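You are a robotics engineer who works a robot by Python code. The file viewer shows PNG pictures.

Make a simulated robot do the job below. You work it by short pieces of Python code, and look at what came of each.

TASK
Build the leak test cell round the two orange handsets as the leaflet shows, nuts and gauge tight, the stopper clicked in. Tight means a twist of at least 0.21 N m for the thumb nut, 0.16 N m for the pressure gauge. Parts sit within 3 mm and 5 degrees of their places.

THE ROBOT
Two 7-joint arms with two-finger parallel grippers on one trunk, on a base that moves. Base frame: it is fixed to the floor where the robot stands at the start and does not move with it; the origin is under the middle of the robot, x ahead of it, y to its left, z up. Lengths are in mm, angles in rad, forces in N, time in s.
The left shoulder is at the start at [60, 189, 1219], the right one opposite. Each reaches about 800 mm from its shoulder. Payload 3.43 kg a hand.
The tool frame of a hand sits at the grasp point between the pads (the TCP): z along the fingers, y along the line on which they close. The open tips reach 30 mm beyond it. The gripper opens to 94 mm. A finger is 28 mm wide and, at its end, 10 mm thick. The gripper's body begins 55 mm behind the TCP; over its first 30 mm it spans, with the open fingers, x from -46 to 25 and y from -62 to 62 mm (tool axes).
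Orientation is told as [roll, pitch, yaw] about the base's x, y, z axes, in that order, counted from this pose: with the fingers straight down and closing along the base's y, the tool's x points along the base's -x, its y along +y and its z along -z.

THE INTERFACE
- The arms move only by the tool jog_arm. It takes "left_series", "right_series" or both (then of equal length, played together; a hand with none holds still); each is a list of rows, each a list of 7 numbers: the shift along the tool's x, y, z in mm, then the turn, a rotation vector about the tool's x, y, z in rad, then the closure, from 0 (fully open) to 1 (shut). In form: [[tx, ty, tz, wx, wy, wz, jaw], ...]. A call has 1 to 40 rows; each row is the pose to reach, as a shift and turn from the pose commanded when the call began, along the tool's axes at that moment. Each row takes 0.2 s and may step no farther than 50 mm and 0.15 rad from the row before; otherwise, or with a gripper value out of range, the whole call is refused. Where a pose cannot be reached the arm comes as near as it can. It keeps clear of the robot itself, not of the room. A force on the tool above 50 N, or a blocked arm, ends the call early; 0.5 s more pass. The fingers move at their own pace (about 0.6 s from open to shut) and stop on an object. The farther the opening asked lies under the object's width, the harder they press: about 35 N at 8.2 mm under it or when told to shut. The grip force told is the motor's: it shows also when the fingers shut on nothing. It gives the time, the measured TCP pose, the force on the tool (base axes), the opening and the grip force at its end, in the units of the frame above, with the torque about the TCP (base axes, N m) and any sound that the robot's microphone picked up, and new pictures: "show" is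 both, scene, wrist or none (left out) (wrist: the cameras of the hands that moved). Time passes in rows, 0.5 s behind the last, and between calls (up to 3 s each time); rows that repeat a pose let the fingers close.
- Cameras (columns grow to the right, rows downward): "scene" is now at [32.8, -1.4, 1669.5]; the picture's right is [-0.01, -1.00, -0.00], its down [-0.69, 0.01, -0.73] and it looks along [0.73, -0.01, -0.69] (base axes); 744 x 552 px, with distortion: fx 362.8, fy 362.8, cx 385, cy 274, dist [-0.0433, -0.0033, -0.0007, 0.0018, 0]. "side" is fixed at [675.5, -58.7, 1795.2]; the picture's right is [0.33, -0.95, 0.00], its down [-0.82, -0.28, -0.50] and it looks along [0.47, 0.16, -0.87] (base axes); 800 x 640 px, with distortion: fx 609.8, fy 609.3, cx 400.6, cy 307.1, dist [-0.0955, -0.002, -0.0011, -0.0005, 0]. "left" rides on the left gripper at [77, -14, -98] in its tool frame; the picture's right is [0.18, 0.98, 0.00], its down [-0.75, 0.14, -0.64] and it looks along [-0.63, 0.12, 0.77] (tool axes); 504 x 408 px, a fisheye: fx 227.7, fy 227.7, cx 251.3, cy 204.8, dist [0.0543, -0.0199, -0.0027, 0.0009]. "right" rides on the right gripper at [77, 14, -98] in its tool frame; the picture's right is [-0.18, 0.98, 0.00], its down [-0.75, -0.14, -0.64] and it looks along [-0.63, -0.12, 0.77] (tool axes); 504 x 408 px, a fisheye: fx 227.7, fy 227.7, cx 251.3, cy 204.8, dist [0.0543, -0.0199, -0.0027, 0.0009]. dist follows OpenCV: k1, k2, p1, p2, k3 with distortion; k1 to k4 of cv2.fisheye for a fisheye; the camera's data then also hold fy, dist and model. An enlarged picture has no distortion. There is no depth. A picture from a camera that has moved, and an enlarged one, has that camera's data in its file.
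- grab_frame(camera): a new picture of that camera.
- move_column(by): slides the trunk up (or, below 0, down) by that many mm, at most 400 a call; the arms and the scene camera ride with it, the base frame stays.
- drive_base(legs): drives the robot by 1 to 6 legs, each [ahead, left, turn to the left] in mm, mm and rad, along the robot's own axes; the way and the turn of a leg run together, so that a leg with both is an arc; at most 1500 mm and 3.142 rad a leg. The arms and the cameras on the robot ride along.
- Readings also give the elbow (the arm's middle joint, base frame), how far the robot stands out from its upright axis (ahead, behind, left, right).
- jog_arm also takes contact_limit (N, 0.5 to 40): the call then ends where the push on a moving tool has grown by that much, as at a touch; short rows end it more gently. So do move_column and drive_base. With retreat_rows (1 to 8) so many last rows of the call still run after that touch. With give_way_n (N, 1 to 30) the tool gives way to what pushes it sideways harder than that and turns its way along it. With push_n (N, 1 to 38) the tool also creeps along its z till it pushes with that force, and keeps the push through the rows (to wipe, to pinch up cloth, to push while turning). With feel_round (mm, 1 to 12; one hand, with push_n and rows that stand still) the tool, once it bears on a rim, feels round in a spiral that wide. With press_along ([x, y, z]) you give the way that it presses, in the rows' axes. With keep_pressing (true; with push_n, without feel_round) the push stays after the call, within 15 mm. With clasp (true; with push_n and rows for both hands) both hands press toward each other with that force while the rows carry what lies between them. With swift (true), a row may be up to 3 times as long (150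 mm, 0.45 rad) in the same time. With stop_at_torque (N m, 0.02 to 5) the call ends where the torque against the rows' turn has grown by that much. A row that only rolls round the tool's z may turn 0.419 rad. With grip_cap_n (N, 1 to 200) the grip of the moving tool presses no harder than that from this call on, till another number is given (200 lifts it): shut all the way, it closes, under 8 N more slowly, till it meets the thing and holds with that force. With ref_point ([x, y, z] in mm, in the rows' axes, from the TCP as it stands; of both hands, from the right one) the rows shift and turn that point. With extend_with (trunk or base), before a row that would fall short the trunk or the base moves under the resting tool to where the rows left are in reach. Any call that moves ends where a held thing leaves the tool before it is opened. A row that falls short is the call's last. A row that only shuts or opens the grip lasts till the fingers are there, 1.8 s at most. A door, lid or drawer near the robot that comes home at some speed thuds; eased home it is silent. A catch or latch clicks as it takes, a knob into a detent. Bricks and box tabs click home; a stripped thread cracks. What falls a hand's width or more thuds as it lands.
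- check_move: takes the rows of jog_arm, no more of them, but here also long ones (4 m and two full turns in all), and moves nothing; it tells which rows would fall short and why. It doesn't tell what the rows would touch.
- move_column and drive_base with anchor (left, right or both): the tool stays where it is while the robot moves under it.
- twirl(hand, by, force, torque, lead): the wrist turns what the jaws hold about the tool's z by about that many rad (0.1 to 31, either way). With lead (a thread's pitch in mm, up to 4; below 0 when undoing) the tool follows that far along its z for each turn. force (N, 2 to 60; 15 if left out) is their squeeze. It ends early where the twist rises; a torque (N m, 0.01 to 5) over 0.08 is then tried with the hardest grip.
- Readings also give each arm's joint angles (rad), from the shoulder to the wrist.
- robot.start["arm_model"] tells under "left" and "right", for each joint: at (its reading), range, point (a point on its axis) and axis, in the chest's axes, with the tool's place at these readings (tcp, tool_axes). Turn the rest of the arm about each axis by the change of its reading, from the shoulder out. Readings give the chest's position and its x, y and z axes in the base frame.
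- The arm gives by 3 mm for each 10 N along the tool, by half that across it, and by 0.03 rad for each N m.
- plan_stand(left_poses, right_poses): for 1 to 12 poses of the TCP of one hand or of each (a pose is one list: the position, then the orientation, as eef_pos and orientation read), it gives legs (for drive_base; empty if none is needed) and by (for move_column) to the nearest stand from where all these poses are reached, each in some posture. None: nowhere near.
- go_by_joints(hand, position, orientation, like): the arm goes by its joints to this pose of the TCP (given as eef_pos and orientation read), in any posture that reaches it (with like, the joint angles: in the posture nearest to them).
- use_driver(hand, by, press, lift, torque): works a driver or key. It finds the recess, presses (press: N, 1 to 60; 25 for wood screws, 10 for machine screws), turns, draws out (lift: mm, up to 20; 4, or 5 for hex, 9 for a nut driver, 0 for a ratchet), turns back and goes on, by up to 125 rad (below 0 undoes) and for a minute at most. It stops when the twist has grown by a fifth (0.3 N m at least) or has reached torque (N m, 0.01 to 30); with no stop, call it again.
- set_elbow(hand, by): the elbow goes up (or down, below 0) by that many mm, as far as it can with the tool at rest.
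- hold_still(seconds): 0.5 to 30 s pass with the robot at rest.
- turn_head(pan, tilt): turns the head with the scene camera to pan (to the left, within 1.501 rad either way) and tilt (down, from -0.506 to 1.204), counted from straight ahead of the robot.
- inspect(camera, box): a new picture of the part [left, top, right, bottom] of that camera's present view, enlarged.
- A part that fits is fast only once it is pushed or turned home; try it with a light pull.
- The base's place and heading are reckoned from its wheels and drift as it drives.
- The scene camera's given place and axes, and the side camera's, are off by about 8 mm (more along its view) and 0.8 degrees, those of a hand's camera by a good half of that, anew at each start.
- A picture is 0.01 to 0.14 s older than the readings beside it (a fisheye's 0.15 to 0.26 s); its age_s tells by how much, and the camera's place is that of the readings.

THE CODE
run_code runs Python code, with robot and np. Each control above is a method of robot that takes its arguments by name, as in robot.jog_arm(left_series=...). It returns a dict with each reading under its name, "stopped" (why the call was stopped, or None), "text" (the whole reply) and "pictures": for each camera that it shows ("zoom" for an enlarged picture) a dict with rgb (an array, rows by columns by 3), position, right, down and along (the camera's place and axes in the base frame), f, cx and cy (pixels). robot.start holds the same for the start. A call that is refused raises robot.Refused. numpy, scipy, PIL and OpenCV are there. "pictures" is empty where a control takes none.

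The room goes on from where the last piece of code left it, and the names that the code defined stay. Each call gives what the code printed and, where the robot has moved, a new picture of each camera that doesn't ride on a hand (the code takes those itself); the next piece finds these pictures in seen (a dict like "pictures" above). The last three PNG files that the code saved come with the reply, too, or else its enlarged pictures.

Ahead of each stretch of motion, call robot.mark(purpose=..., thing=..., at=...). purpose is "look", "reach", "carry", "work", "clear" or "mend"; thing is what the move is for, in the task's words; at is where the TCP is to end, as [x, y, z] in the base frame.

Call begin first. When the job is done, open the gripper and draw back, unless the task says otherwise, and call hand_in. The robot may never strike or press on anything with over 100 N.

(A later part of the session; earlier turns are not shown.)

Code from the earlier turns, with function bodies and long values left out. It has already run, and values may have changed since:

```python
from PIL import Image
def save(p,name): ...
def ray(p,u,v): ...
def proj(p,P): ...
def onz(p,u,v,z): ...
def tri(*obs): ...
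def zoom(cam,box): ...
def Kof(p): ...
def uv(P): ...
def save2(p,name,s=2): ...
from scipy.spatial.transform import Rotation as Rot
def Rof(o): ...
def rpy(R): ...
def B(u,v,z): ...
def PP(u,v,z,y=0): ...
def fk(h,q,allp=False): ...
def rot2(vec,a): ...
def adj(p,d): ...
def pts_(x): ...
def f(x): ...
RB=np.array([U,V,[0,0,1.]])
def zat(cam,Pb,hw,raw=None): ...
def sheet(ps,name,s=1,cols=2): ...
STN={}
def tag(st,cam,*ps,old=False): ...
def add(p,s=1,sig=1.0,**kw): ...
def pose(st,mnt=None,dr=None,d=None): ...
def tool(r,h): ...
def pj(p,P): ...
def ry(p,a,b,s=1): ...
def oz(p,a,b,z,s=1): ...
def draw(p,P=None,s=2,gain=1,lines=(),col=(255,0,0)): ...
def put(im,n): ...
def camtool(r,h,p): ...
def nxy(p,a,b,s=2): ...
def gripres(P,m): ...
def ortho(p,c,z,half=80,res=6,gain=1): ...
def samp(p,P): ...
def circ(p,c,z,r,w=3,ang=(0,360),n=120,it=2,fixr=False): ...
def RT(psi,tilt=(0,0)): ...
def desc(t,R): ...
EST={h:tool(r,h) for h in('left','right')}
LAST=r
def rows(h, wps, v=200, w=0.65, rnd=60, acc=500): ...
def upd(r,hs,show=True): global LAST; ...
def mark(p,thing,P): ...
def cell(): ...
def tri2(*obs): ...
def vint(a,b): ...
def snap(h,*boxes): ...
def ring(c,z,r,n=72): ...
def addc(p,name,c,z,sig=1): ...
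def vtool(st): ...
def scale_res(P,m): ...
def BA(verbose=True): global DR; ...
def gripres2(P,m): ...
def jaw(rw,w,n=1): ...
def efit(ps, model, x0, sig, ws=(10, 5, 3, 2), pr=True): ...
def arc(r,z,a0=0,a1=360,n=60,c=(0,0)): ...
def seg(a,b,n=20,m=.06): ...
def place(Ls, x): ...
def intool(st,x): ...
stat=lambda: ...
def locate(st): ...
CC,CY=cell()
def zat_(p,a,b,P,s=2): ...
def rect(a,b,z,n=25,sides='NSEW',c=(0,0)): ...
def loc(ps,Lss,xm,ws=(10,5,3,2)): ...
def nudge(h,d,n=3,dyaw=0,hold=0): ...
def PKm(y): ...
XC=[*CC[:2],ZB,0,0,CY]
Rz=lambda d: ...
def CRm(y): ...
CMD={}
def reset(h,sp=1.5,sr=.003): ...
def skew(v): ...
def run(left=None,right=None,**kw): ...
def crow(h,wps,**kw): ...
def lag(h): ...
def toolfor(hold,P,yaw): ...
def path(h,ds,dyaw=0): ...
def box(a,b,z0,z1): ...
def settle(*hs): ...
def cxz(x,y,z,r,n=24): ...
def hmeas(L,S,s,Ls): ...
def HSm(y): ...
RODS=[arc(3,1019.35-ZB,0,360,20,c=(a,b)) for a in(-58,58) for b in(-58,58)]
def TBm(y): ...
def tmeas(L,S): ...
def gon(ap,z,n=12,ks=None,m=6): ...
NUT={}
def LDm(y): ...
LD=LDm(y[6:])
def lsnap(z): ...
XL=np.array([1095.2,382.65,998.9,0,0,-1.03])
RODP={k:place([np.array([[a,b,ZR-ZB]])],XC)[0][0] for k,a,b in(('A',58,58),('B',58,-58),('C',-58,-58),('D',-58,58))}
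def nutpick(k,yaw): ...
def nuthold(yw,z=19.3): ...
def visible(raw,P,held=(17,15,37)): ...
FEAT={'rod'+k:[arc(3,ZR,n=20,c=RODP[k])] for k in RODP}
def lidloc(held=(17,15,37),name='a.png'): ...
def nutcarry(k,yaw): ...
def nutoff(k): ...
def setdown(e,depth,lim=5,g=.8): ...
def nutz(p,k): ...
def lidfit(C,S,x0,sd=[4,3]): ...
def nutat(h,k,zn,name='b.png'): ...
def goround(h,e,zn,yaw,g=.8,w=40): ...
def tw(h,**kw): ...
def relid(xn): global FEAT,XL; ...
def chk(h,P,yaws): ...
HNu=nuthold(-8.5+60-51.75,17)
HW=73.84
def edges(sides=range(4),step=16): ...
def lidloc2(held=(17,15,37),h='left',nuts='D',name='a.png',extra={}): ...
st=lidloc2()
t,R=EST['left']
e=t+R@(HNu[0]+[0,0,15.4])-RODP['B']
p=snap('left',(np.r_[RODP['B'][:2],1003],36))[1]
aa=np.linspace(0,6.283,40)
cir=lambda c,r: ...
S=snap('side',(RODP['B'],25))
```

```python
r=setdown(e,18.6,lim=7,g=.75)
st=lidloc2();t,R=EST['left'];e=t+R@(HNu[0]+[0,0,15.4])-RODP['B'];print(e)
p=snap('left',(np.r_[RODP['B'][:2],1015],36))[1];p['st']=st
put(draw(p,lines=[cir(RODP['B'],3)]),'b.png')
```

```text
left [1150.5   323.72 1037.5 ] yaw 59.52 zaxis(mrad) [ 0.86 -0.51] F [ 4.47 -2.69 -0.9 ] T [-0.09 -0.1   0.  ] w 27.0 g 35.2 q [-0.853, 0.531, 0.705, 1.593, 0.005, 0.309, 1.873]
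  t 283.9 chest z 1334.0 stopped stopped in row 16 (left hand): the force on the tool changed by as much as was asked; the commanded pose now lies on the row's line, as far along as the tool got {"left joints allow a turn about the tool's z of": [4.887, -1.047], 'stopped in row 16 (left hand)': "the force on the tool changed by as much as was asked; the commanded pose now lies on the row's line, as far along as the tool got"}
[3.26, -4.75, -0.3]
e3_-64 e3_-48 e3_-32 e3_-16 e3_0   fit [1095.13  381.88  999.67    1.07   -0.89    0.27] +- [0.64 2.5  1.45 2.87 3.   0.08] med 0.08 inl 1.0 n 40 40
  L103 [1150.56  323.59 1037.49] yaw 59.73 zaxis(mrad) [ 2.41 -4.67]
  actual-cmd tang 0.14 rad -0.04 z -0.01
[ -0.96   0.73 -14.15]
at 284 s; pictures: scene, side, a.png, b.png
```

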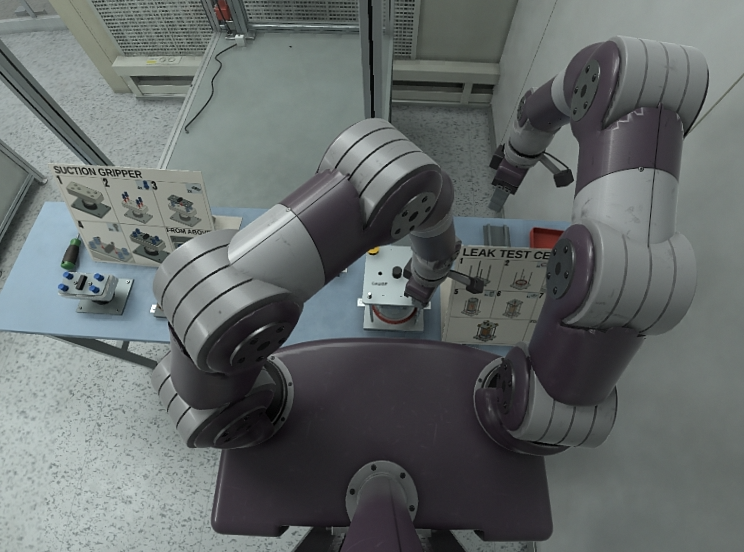

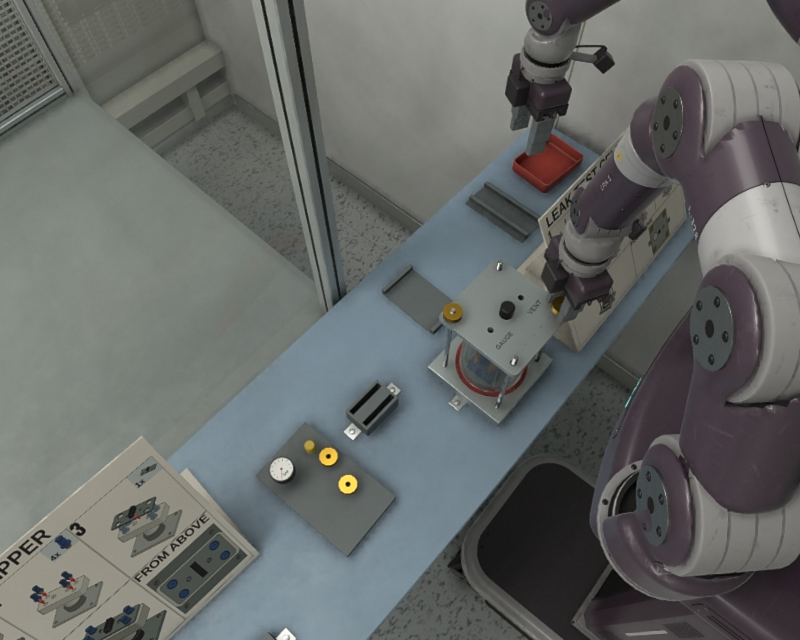

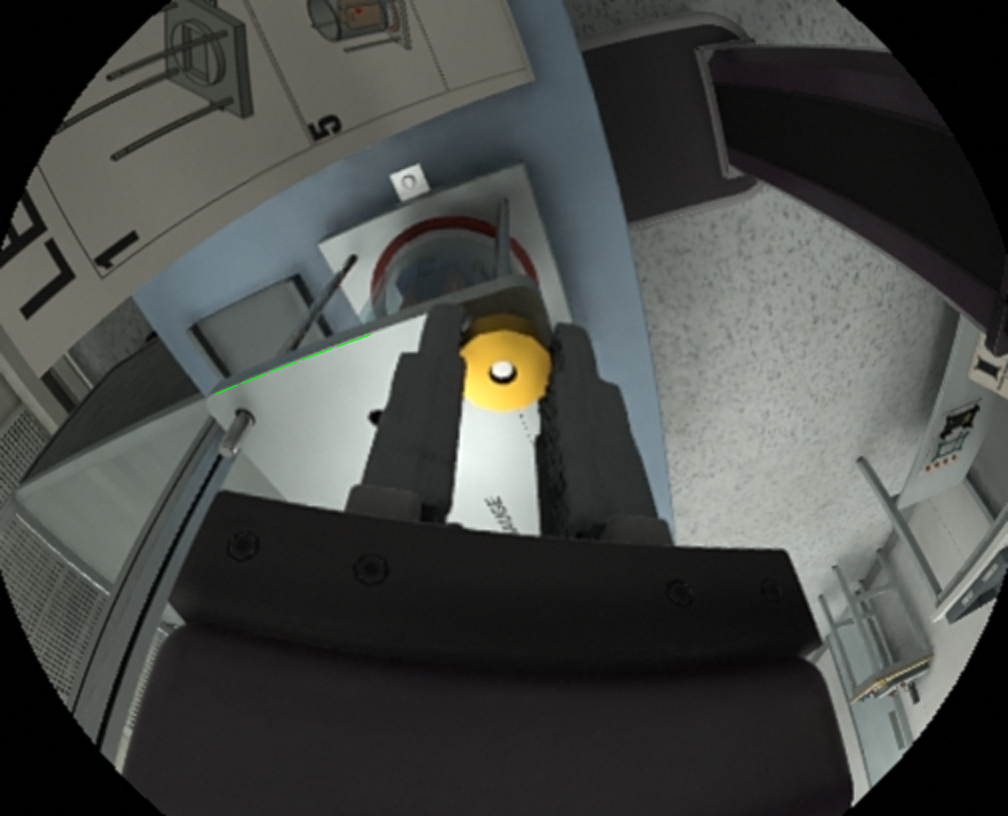

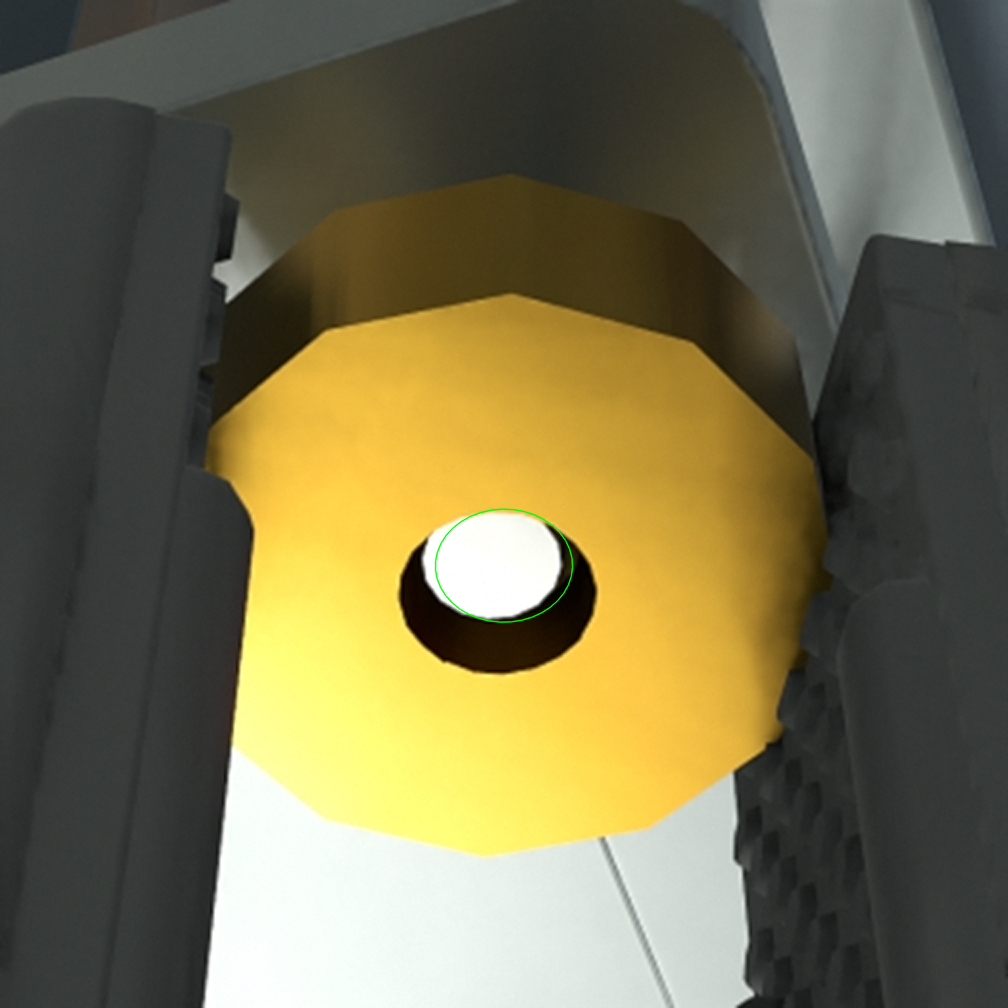

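```python
r=run(left=path('left',[(.5,-.35,-1),(.5,-.35,-2),(.5,-.35,-3),(.5,-.35,-3.8)]),contact_limit=9);settle('left');print(RB@LAST['left_mean force'])
e,zn,fy=nutat('left','B',1018.1)
```

```text
left [1150.82  323.2  1034.8 ] yaw 59.98 zaxis(mrad) [ 4.46 -0.27] F [6.67 2.98 1.7 ] T [-0.06 -0.08  0.04] w 27.0 g 34.8 q [-0.853, 0.538, 0.709, 1.59, 0.012, 0.3, 1.876]
  t 285.4 chest z 1334.0 stopped None {"left joints allow a turn about the tool's z of": [4.887, -1.047]}
  cmd left [1150.91  323.28 1034.46] yaw 59.75 zaxis(mrad) [ 2.67 -0.39] innov [-0.18 -0.17  1.1   0.22 -3.6   8.  ]
[5.16 1.49 1.68]
  fit [1151.21  322.07 1018.99    1.59   -6.81] +- [0.04 0.01 0.06 0.02 0.22] med 0.19 inl 0.86 n 105 112
tcp - rod top [-0.63  0.16 15.64] nut top 1017.7600561485076 flat yaw -6.806221022907696 [1150.58  322.23 1034.62] yaw 60.03 zaxis(mrad) [ 5.66 -1.88]
at 286 s; pictures: scene, side, b.png
```

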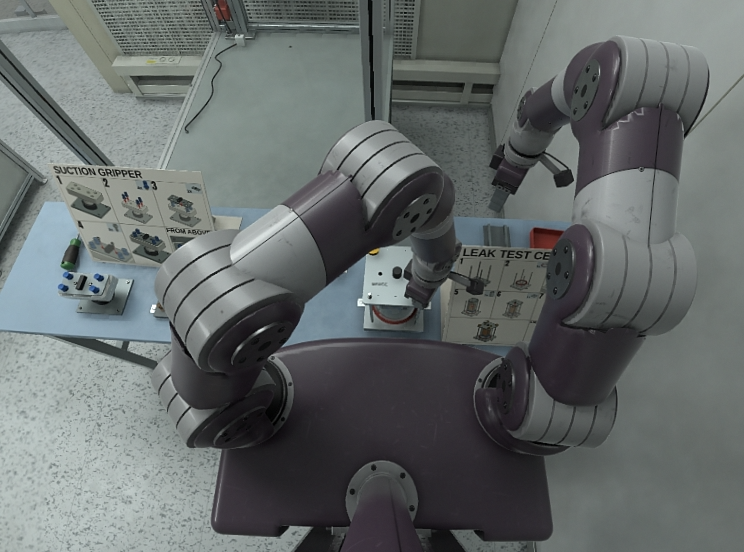

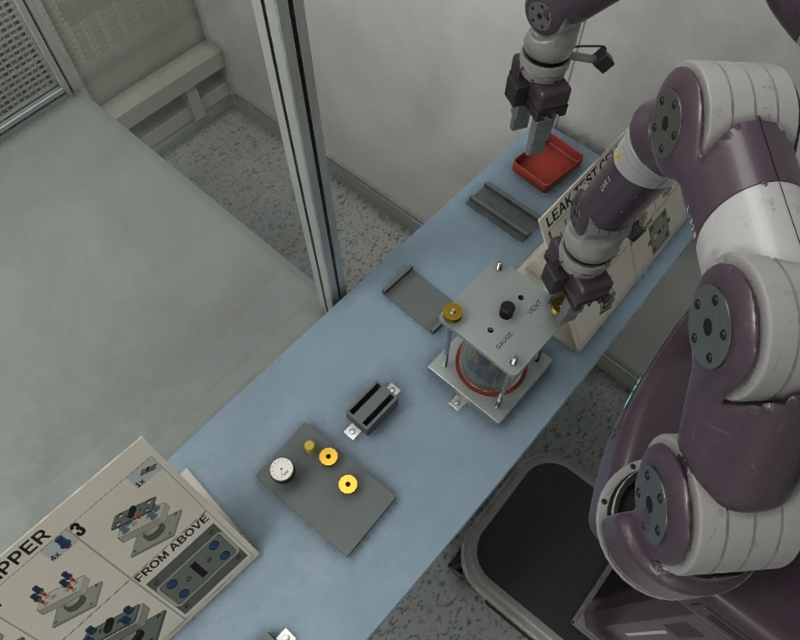

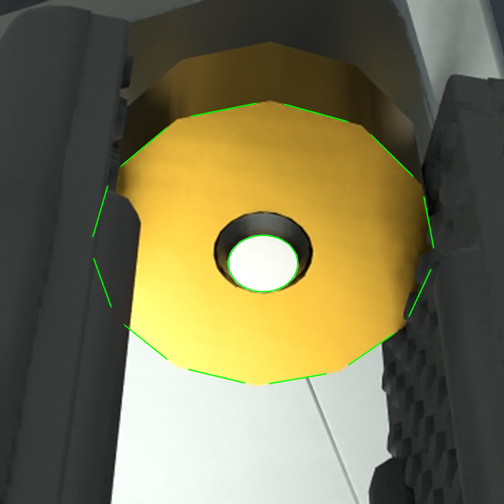

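```python
mark('work','thumb nut',np.r_[RODP['B'][:2],1032])
r=tw('left',by=26,force=15,torque=0.3,lead=1.0)
e,zn,fy=nutat('left','B',1014)
st=lidloc2(nuts='DB',held=(0,0,0))
S=snap('side',[440,250,580,362]);put(draw(S[1],s=1,lines=[L_ for v in FEAT.values() for L_ in v]),'c.png')
```

```text
left [1151.84  323.08 1029.7 ] yaw -128.35 zaxis(mrad) [5.45 2.06] F [-0.06 -0.07 -0.12] T [-0.01  0.02 -0.02] w 42.7 g 0.1 q [-0.857, 0.569, 0.677, 1.606, 0.007, 0.283, -1.403]
  t 330.6 chest z 1334.1 stopped the twist at the wrist rose to the torque asked for {'fingers rolled': 20.036, 'strokes': 8}
  fit [1151.08  323.   1019.56    5.52    3.13] +- [0.03 0.02 0.05 0.02 0.18] med 0.1 inl 1.0 n 112 112
tcp - rod top [ 0.29 -0.16 11.24] nut top 1013.8336526060853 flat yaw 3.133654446141621 [1151.37  322.84 1030.81] yaw -128.49 zaxis(mrad) [6.1  3.07]
rodA rodB V e0_48 e2_-16 e2_0 e2_16 e2_32 e3_-64 e3_-48 e3_-32 e3_-16 e3_0   fit [1094.31  382.21  999.16    0.87   -0.49   -0.01] +- [0.02 0.04 0.05 0.88 0.72 0.03] med 0.26 inl 0.78 n 143 144
  L107 [1151.98  322.8  1030.57] yaw -128.48 zaxis(mrad) [5.61 2.2 ]
  actual-cmd tang 0.31 rad -0.08 z 0.87
at 331 s; pictures: scene, side, b.png, a.png, c.png
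```

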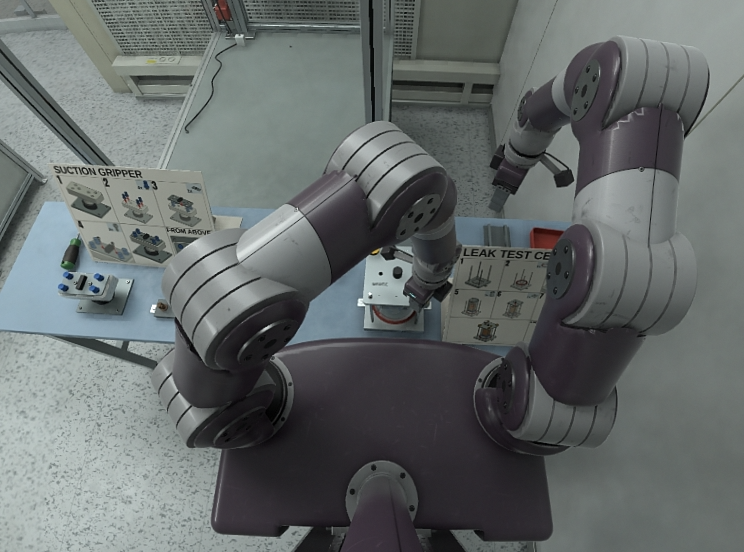

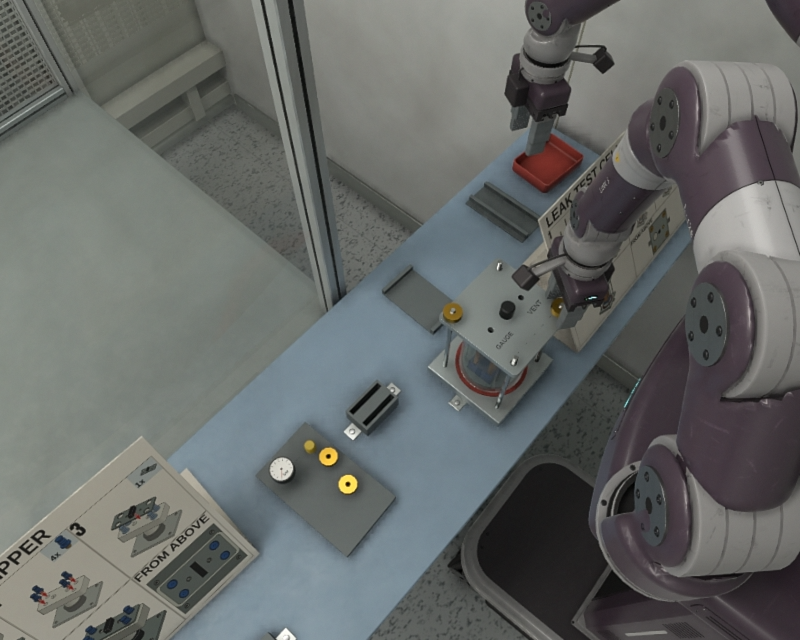

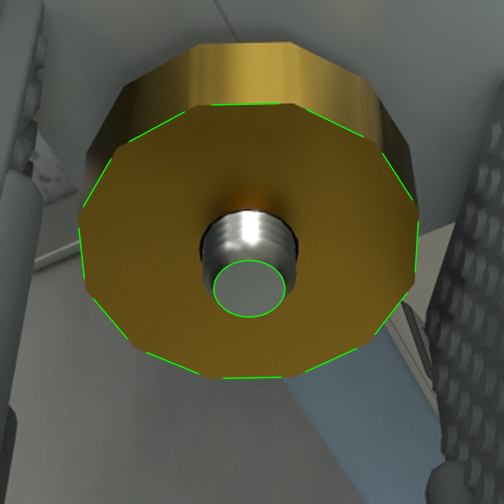

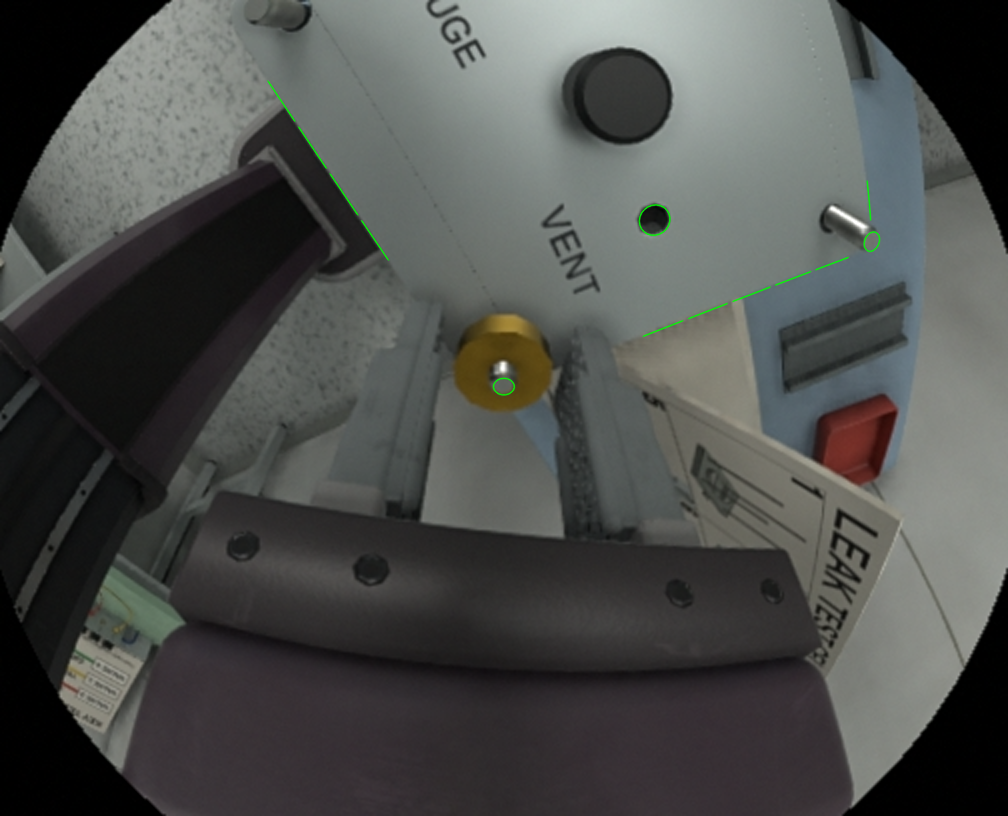

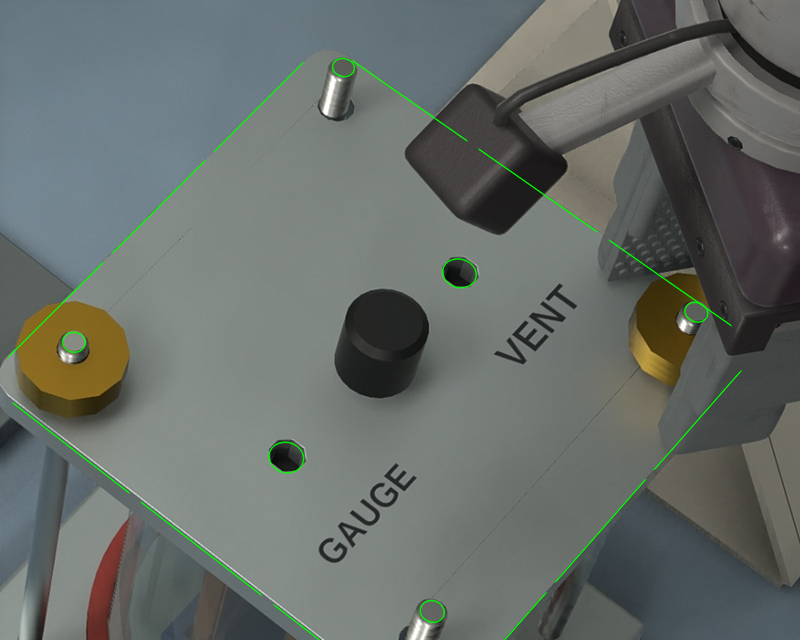

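```python
def yawof(R): return (np.degrees(np.arctan2(R[1,0],R[0,0]))+90+180)%360-180
def totray(P,yaw,w=44,thing='thumb nut',dz=25,up=75):
    t0,R0_=CMD['left'];y0=yawof(R0_);mark('reach',thing,np.array(P)-[0,0,dz])
    rw=crow('left',[(t0+[0,0,up],None,None),((max(860,P[0]+80),min(P[1],470),t0[2]+up-10),RT(y0+(yaw-y0)*.55),w),((P[0],P[1],P[2]+50),RT(yaw),None),(P,None,None)],v=200,w=.72,rnd=[35,80,30])
    c=robot.check_move(left_series=rw);print(len(rw),c['text']);assert 'every row' in c['text']
    run(left=rw);settle('left')
def lidnow():
    C=snap('scene',((CC[0],CC[1],1000),62));loc([C[1]],[RODS],XC,ws=(12,6,3,2));S=snap('side',[440,250,580,362])
    A_=[seg((-HW,-35,0),(-HW,35,0),25),seg((HW,-35,0),(HW,35,0),25),seg((-35,HW,0),(35,HW,0),25)]+LD[2:4];B_=A_[1:3]+[LD[3]]
    efit([C[1],S[1]],lambda x:[place(A_,x),place(B_,x)],XL,[2,2,3,40,40,.5],ws=(10,6,4,2))
    x2=efit([C[1],S[1]],lambda x:[place(A_,x),place(B_,x)],XL,[2,2,.2,.1,.1,.5],ws=(10,6,4,2));x2[3:5]=0
    put(draw(C[1],s=1,lines=place(A_,x2)),'a.png');return x2
n=NUT['n2'];totray((n[0],n[1],872),10.4)
xl=lidnow()
HNu=nutpick('n2',10.4)
```

```text
22 every row is in reach
left [771.7  429.19 874.8 ] yaw 10.25 zaxis(mrad) [1.97 0.36] F [-0.39 -0.38  0.2 ] T [-0.    0.03  0.01] w 42.7 g 0.0 q [0.3, 1.082, 0.684, 1.239, 0.014, 0.134, -0.147]
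  t 336.0 chest z 1333.5 stopped None {"left joints allow a turn about the tool's z of": [2.793, -3.142]}
  cmd left [772.15 427.76 874.03] yaw 10.27 zaxis(mrad) [-0.47  0.98] innov [-0.75  3.89  2.8   0.36 -1.97 -2.61]
  fit [1094.43  381.91  832.24    1.63    0.16   -0.97] +- [0.25 0.35 0.34 1.28 1.32 0.03] med 0.17 inl 1.0 n 80 80
  fit [1094.94  382.1   998.77    2.01   -9.61   -1.59] +- [0.03 0.06 0.12 1.67 2.11 0.06] med 0.3 inl 0.82 n 197 197
  fit [1095.02  382.03  999.1    -0.     -0.01   -1.42] +- [0.03 0.03 0.07 0.1  0.1  0.05] med 0.32 inl 0.82 n 197 197
  fit [771.83 425.26 826.67   0.03   0.04  10.49] +- [0.02 0.04 0.08 0.49 0.49 0.25] med 0.09 inl 0.9 n 92 92
to nut [  1.18  -2.94 -27.38]
left [773.08 424.02 844.3 ] yaw 10.36 zaxis(mrad) [ 2.87 -4.56] F [-0.22 -0.17  0.35] T [ 0.02 -0.04  0.03] w 27.9 g 35.4 q [0.297, 1.185, 0.674, 1.164, 0.01, 0.122, -0.141]
  t 338.9 chest z 1333.5 stopped None {"left joints allow a turn about the tool's z of": [2.793, -3.142]}
  cmd left [773.17 424.83 845.57] yaw 10.40 zaxis(mrad) [ 1.16 -1.67] innov [-0.02 -1.38 -2.35 -4.56 -2.87 -0.61]
  fit [773.18 423.46 825.91  -1.59  -2.29  11.06] +- [0.04 0.09 0.14 2.44 2.1  0.28] med 0.2 inl 0.69 n 90 92
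nut in tool [-1.9  -0.13 17.44] [   4.86    1.44 -999.99]
at 339 s; pictures: scene, side, a.png, c.png
```

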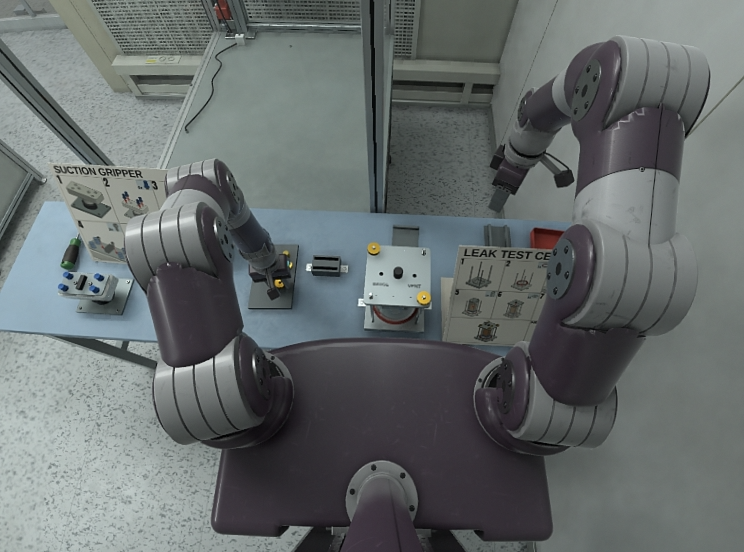

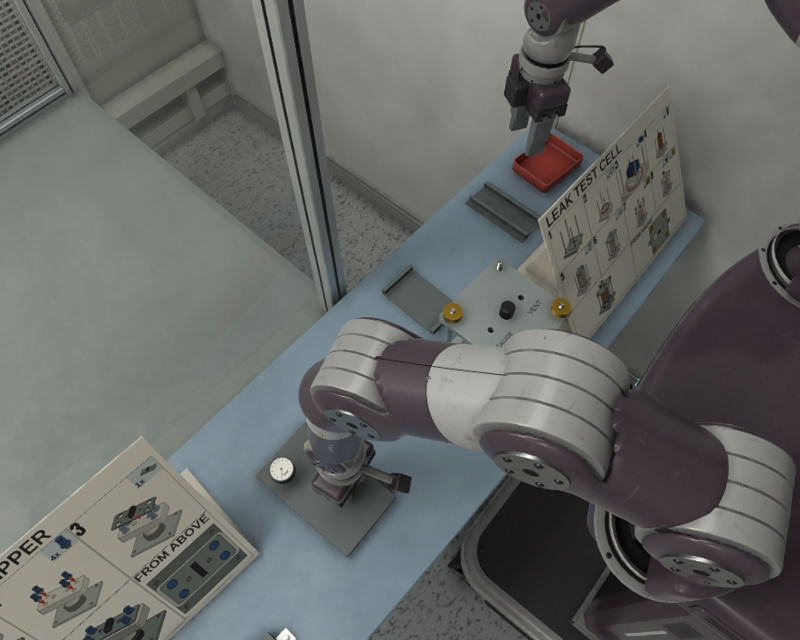

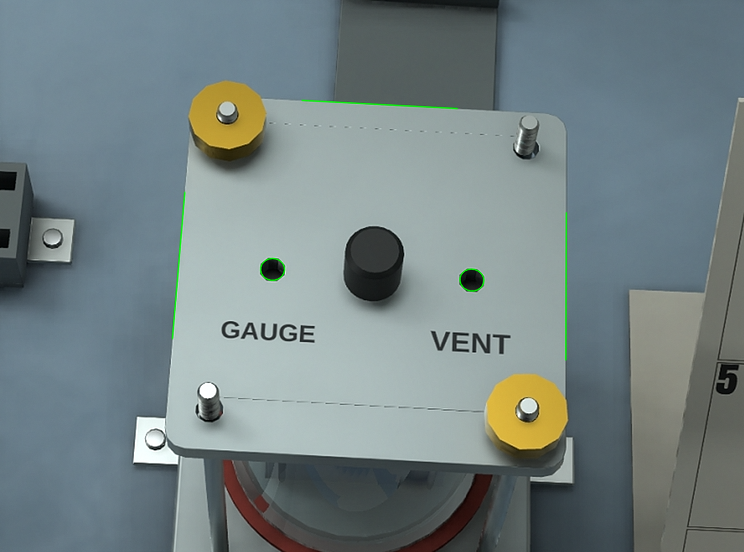

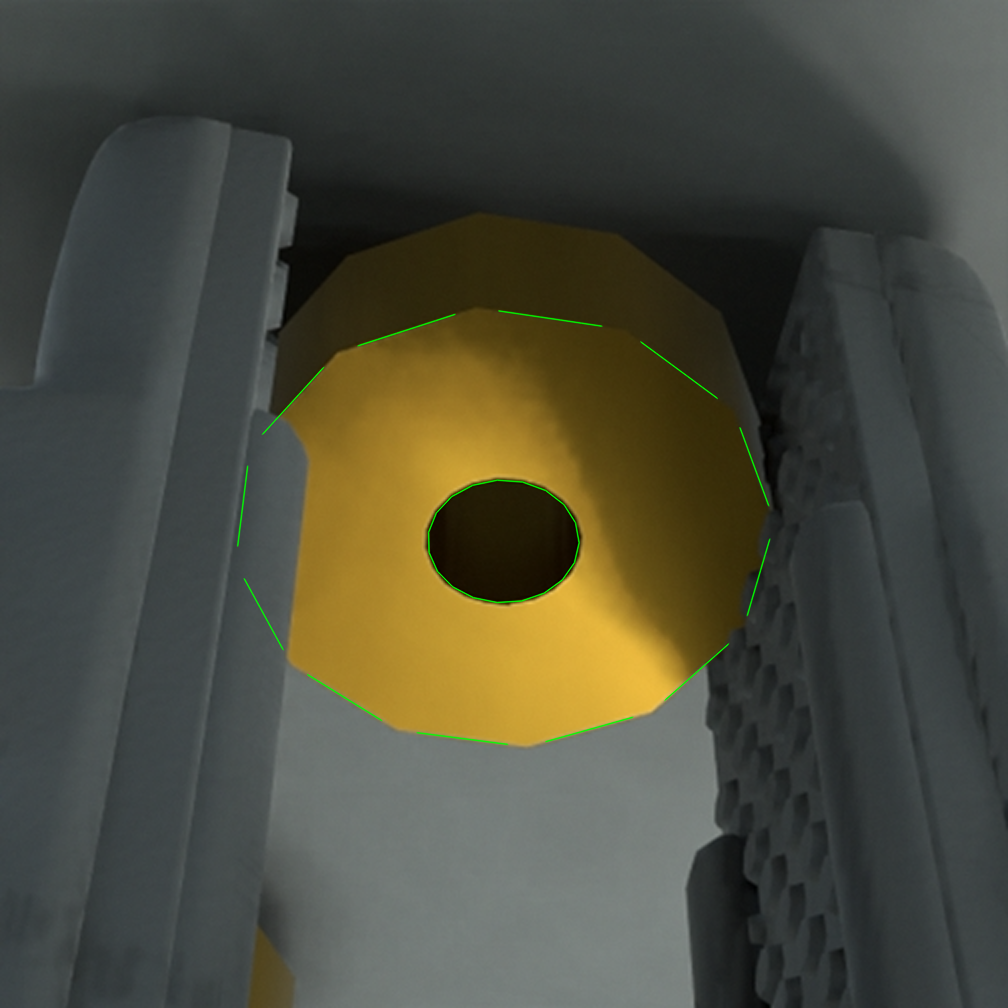

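```python
relid([1095.0,382.03,998.9,0,0,-1.35])
def nutoff(k):
    lidloc2(nuts=NUTS);t,R=EST['left'];e=t+R@(HNu[0]+[0,0,15.4])-RODP[k];print('nut bottom - rod top',e)
    S=snap('side',(RODP[k],25));put(draw(S[1],s=1,lines=[cir(RODP[k],3),cir(t+R@HNu[0],14.7)]),'c.png');return e
NUTS='DB'
e=nutcarry('A',60)
```

```text
17 every row is in reach
left [1156.07  436.21 1059.4 ] yaw 59.87 zaxis(mrad) [ 0.86 -0.5 ] F [ 0.26 -0.11 -0.6 ] T [-0.02 -0.02  0.  ] w 27.9 g 34.7 q [-0.674, 0.74, 0.48, 1.344, 0.002, 0.576, 1.703]
  t 343.4 chest z 1334.8 stopped None {"left joints allow a turn about the tool's z of": [4.712, -1.222]}
  cmd left [1155.34  437.26 1058.06] yaw 59.95 zaxis(mrad) [0.94 0.1 ] innov [ 0.88 -1.62  2.21 -0.5  -0.87 -2.29]
rodB rodC V e0_-32 e0_-16 e1_-48 e1_-32 e2_-16 e2_0 e2_16 e2_32 e2_48 e3_-64 e3_-48 e3_-32 e3_-16 e3_0 e3_16 e3_32   fit [1094.86  382.25  998.94    2.54    3.05    0.06] +- [0.02 0.02 0.03 0.61 0.41 0.02] med 0.27 inl 0.77 n 192 192
  L113 [1156.15  436.53 1059.47] yaw 59.85 zaxis(mrad) [ 3.18 -3.6 ]
  actual-cmd tang 1.09 rad -0.07 z 1.41
nut bottom - rod top [ 1.07 -1.42  7.27]
at 344 s; pictures: scene, side, a.png, c.png
```

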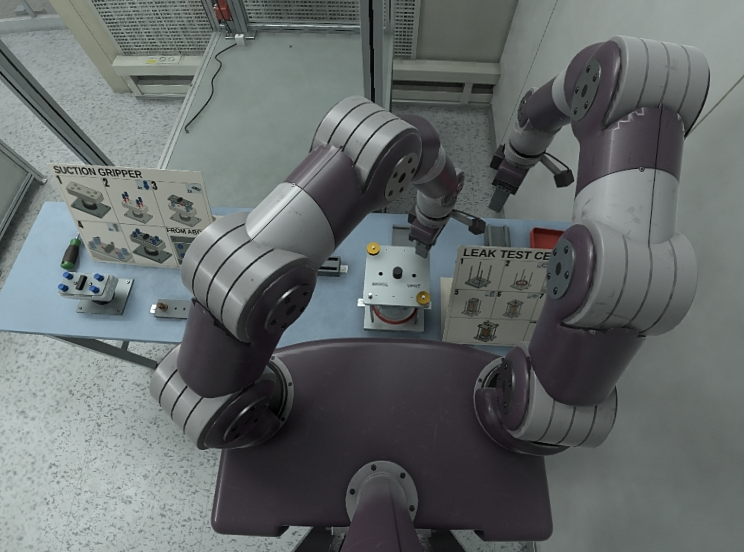

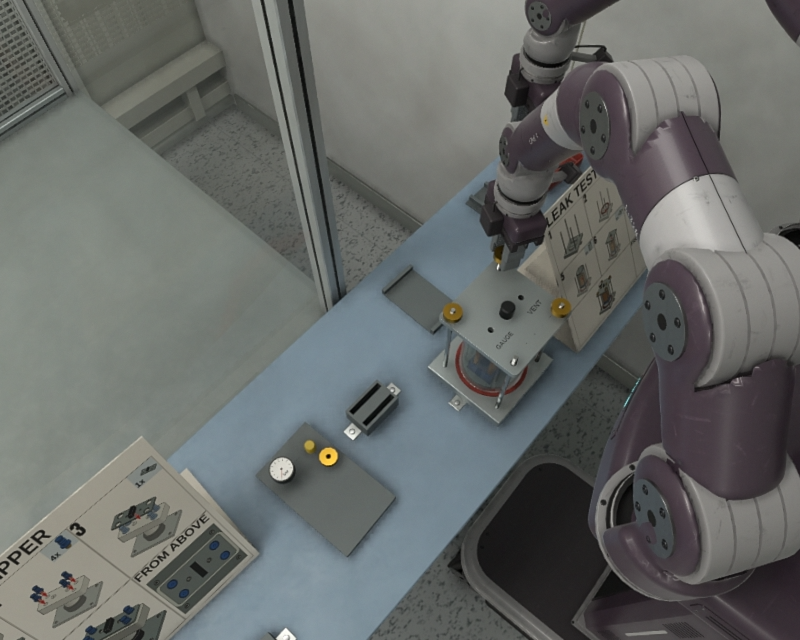

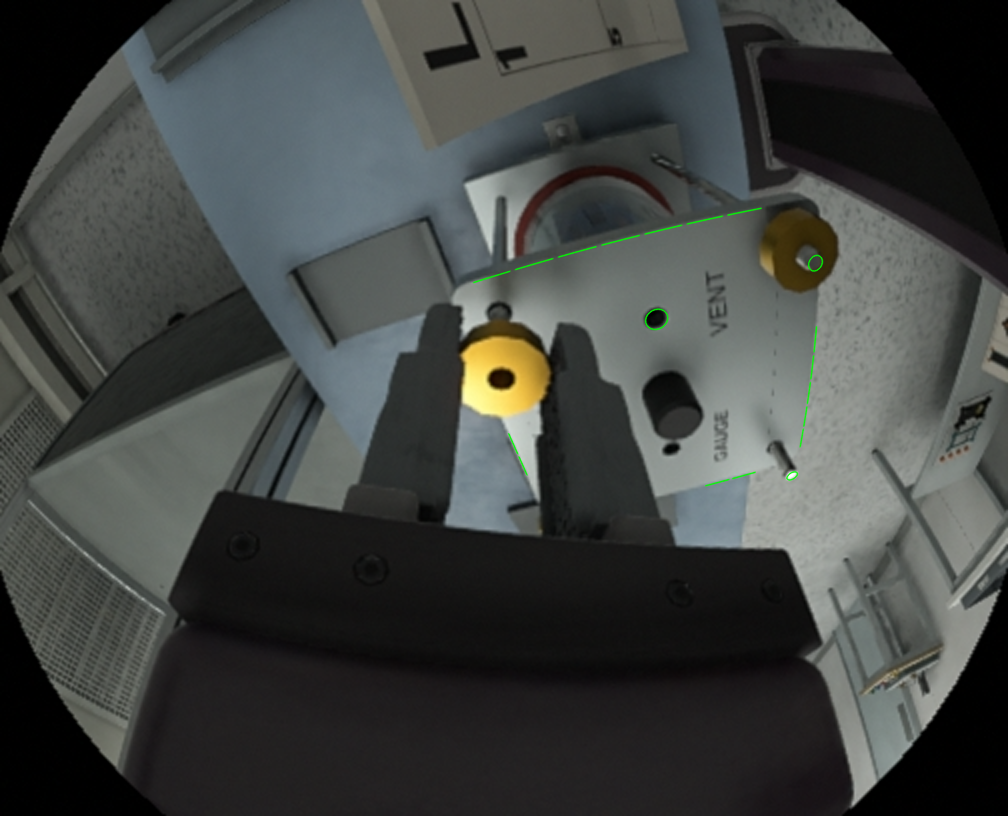

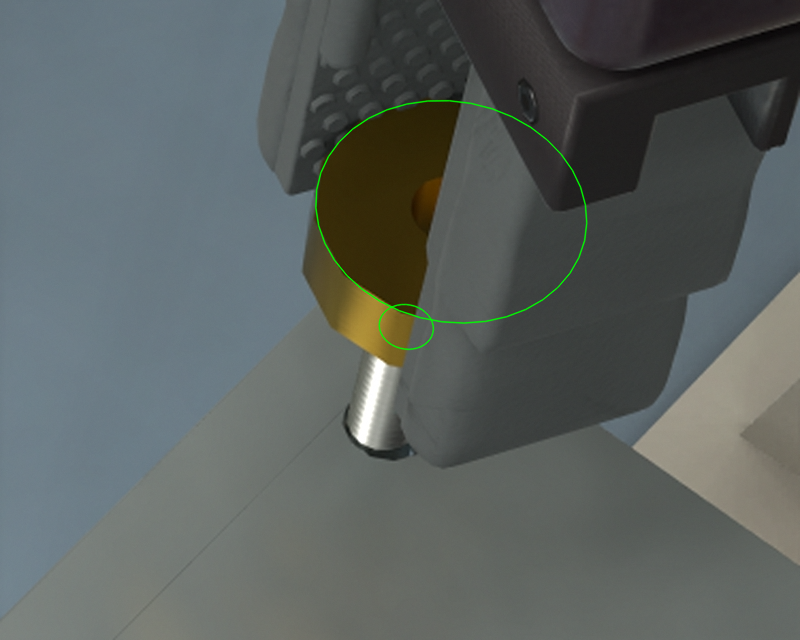

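```python
def setdown(e,depth,lim=9,g=.45):
    d=-e[:2]*g;D=e[2]+depth;zs=np.linspace(3,D,int(np.ceil((D-3)/2.2))+1)
    r=run(left=path('left',[(d[0],d[1],-1.2)]+[(d[0],d[1],-z) for z in zs]),contact_limit=lim);settle('left');print(RB@LAST['left_mean force']);return r
r=setdown(e,17.8)
e,zn,fy=nutat('left','A',max(1017.8,CMD['left'][0][2]-HNu[0][2]))
```

```text
left [1152.7  438.6 1052.5] yaw 59.87 zaxis(mrad) [-0.14 -2.23] F [ 0.19  0.84 -1.3 ] T [-0.03  0.03 -0.02] w 27.0 g 34.7 q [-0.667, 0.757, 0.483, 1.335, 0.002, 0.564, 1.698]
  t 345.7 chest z 1334.7 stopped stopped in row 7 (left hand): the force on the tool changed by as much as was asked; the commanded pose now lies on the row's line, as far along as the tool got {"left joints allow a turn about the tool's z of": [4.712, -1.222], 'stopped in row 7 (left hand)': "the force on the tool changed by as much as was asked; the commanded pose now lies on the row's line, as far along as the tool got"}
[-0.02 -0.13 -0.55]
  fit [1150.67  439.42 1016.95  -14.93    7.77] +- [0.06 0.02 0.12 0.08 0.31] med 0.6 inl 0.54 n 65 112
tcp - rod top [ 3.07 -1.56 33.95] nut top 1034.2811660194807 flat yaw 7.767299232479498 [1153.74  437.87 1050.9 ] yaw 59.93 zaxis(mrad) [ 0.3  -2.75]
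at 346 s; pictures: scene, side, b.png
```

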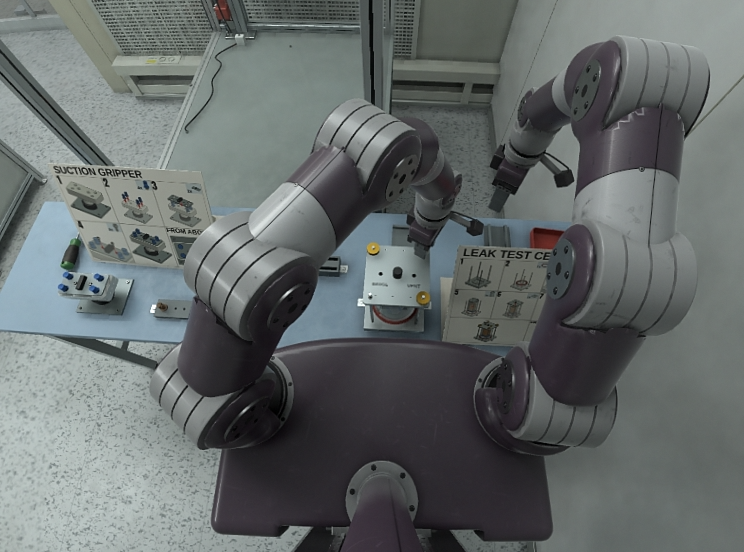

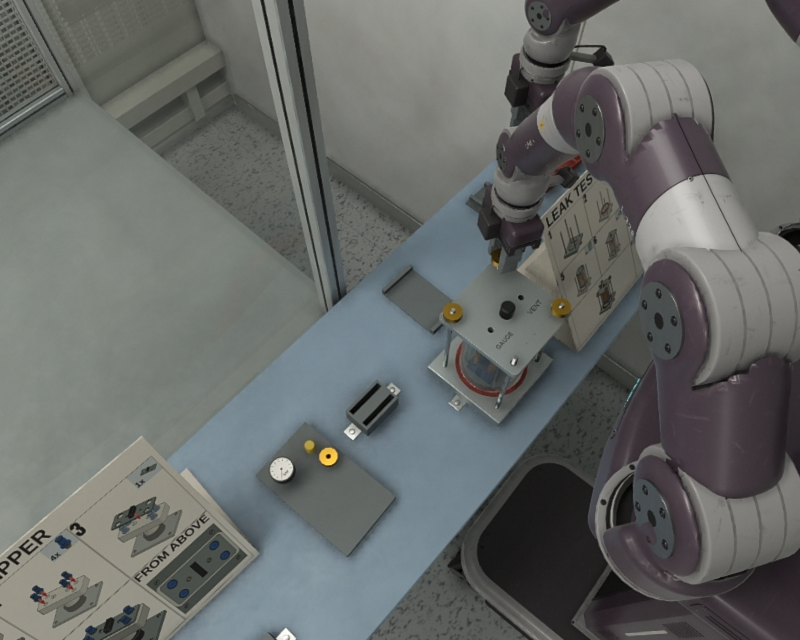

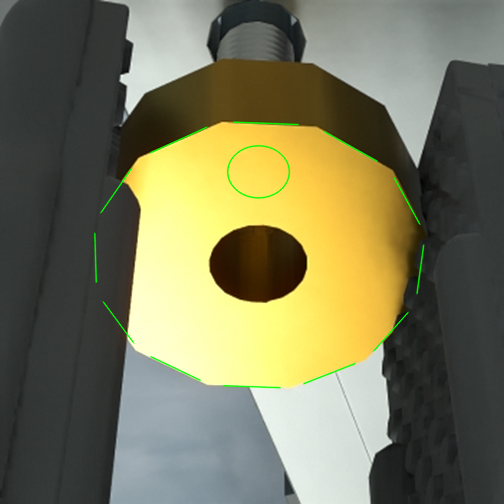

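```python
HNu=nuthold(7,17.2);Image.open('c.png').save('b.png')
e=nutoff('A')
```

```text
fit [1151.55  439.15 1033.21    1.94  -19.91    6.65] +- [0.1  0.04 0.15 2.21 2.44 0.3 ] med 0.31 inl 0.8 n 84 92
nut in tool [-2.57 -0.05 17.69] [ -14.62   13.88 -999.8 ]
rodB rodC V e0_-16 e1_-48 e1_-32 e1_-16 e2_-16 e2_0 e2_16 e2_32 e2_48 e3_-64 e3_-48 e3_-32 e3_-16 e3_0 e3_16 e3_32   fit [1094.64  381.81  998.17    0.95    3.77    0.01] +- [0.03 0.02 0.04 0.57 0.37 0.02] med 0.35 inl 0.76 n 192 192
  L117 [1153.91  438.13 1051.8 ] yaw 59.92 zaxis(mrad) [ 4.07 -3.7 ]
  actual-cmd tang 1.25 rad 0.36 z -0.70
nut bottom - rod top [-1.76  0.44 -0.65]
at 346 s; pictures: b.png, a.png, c.png
```

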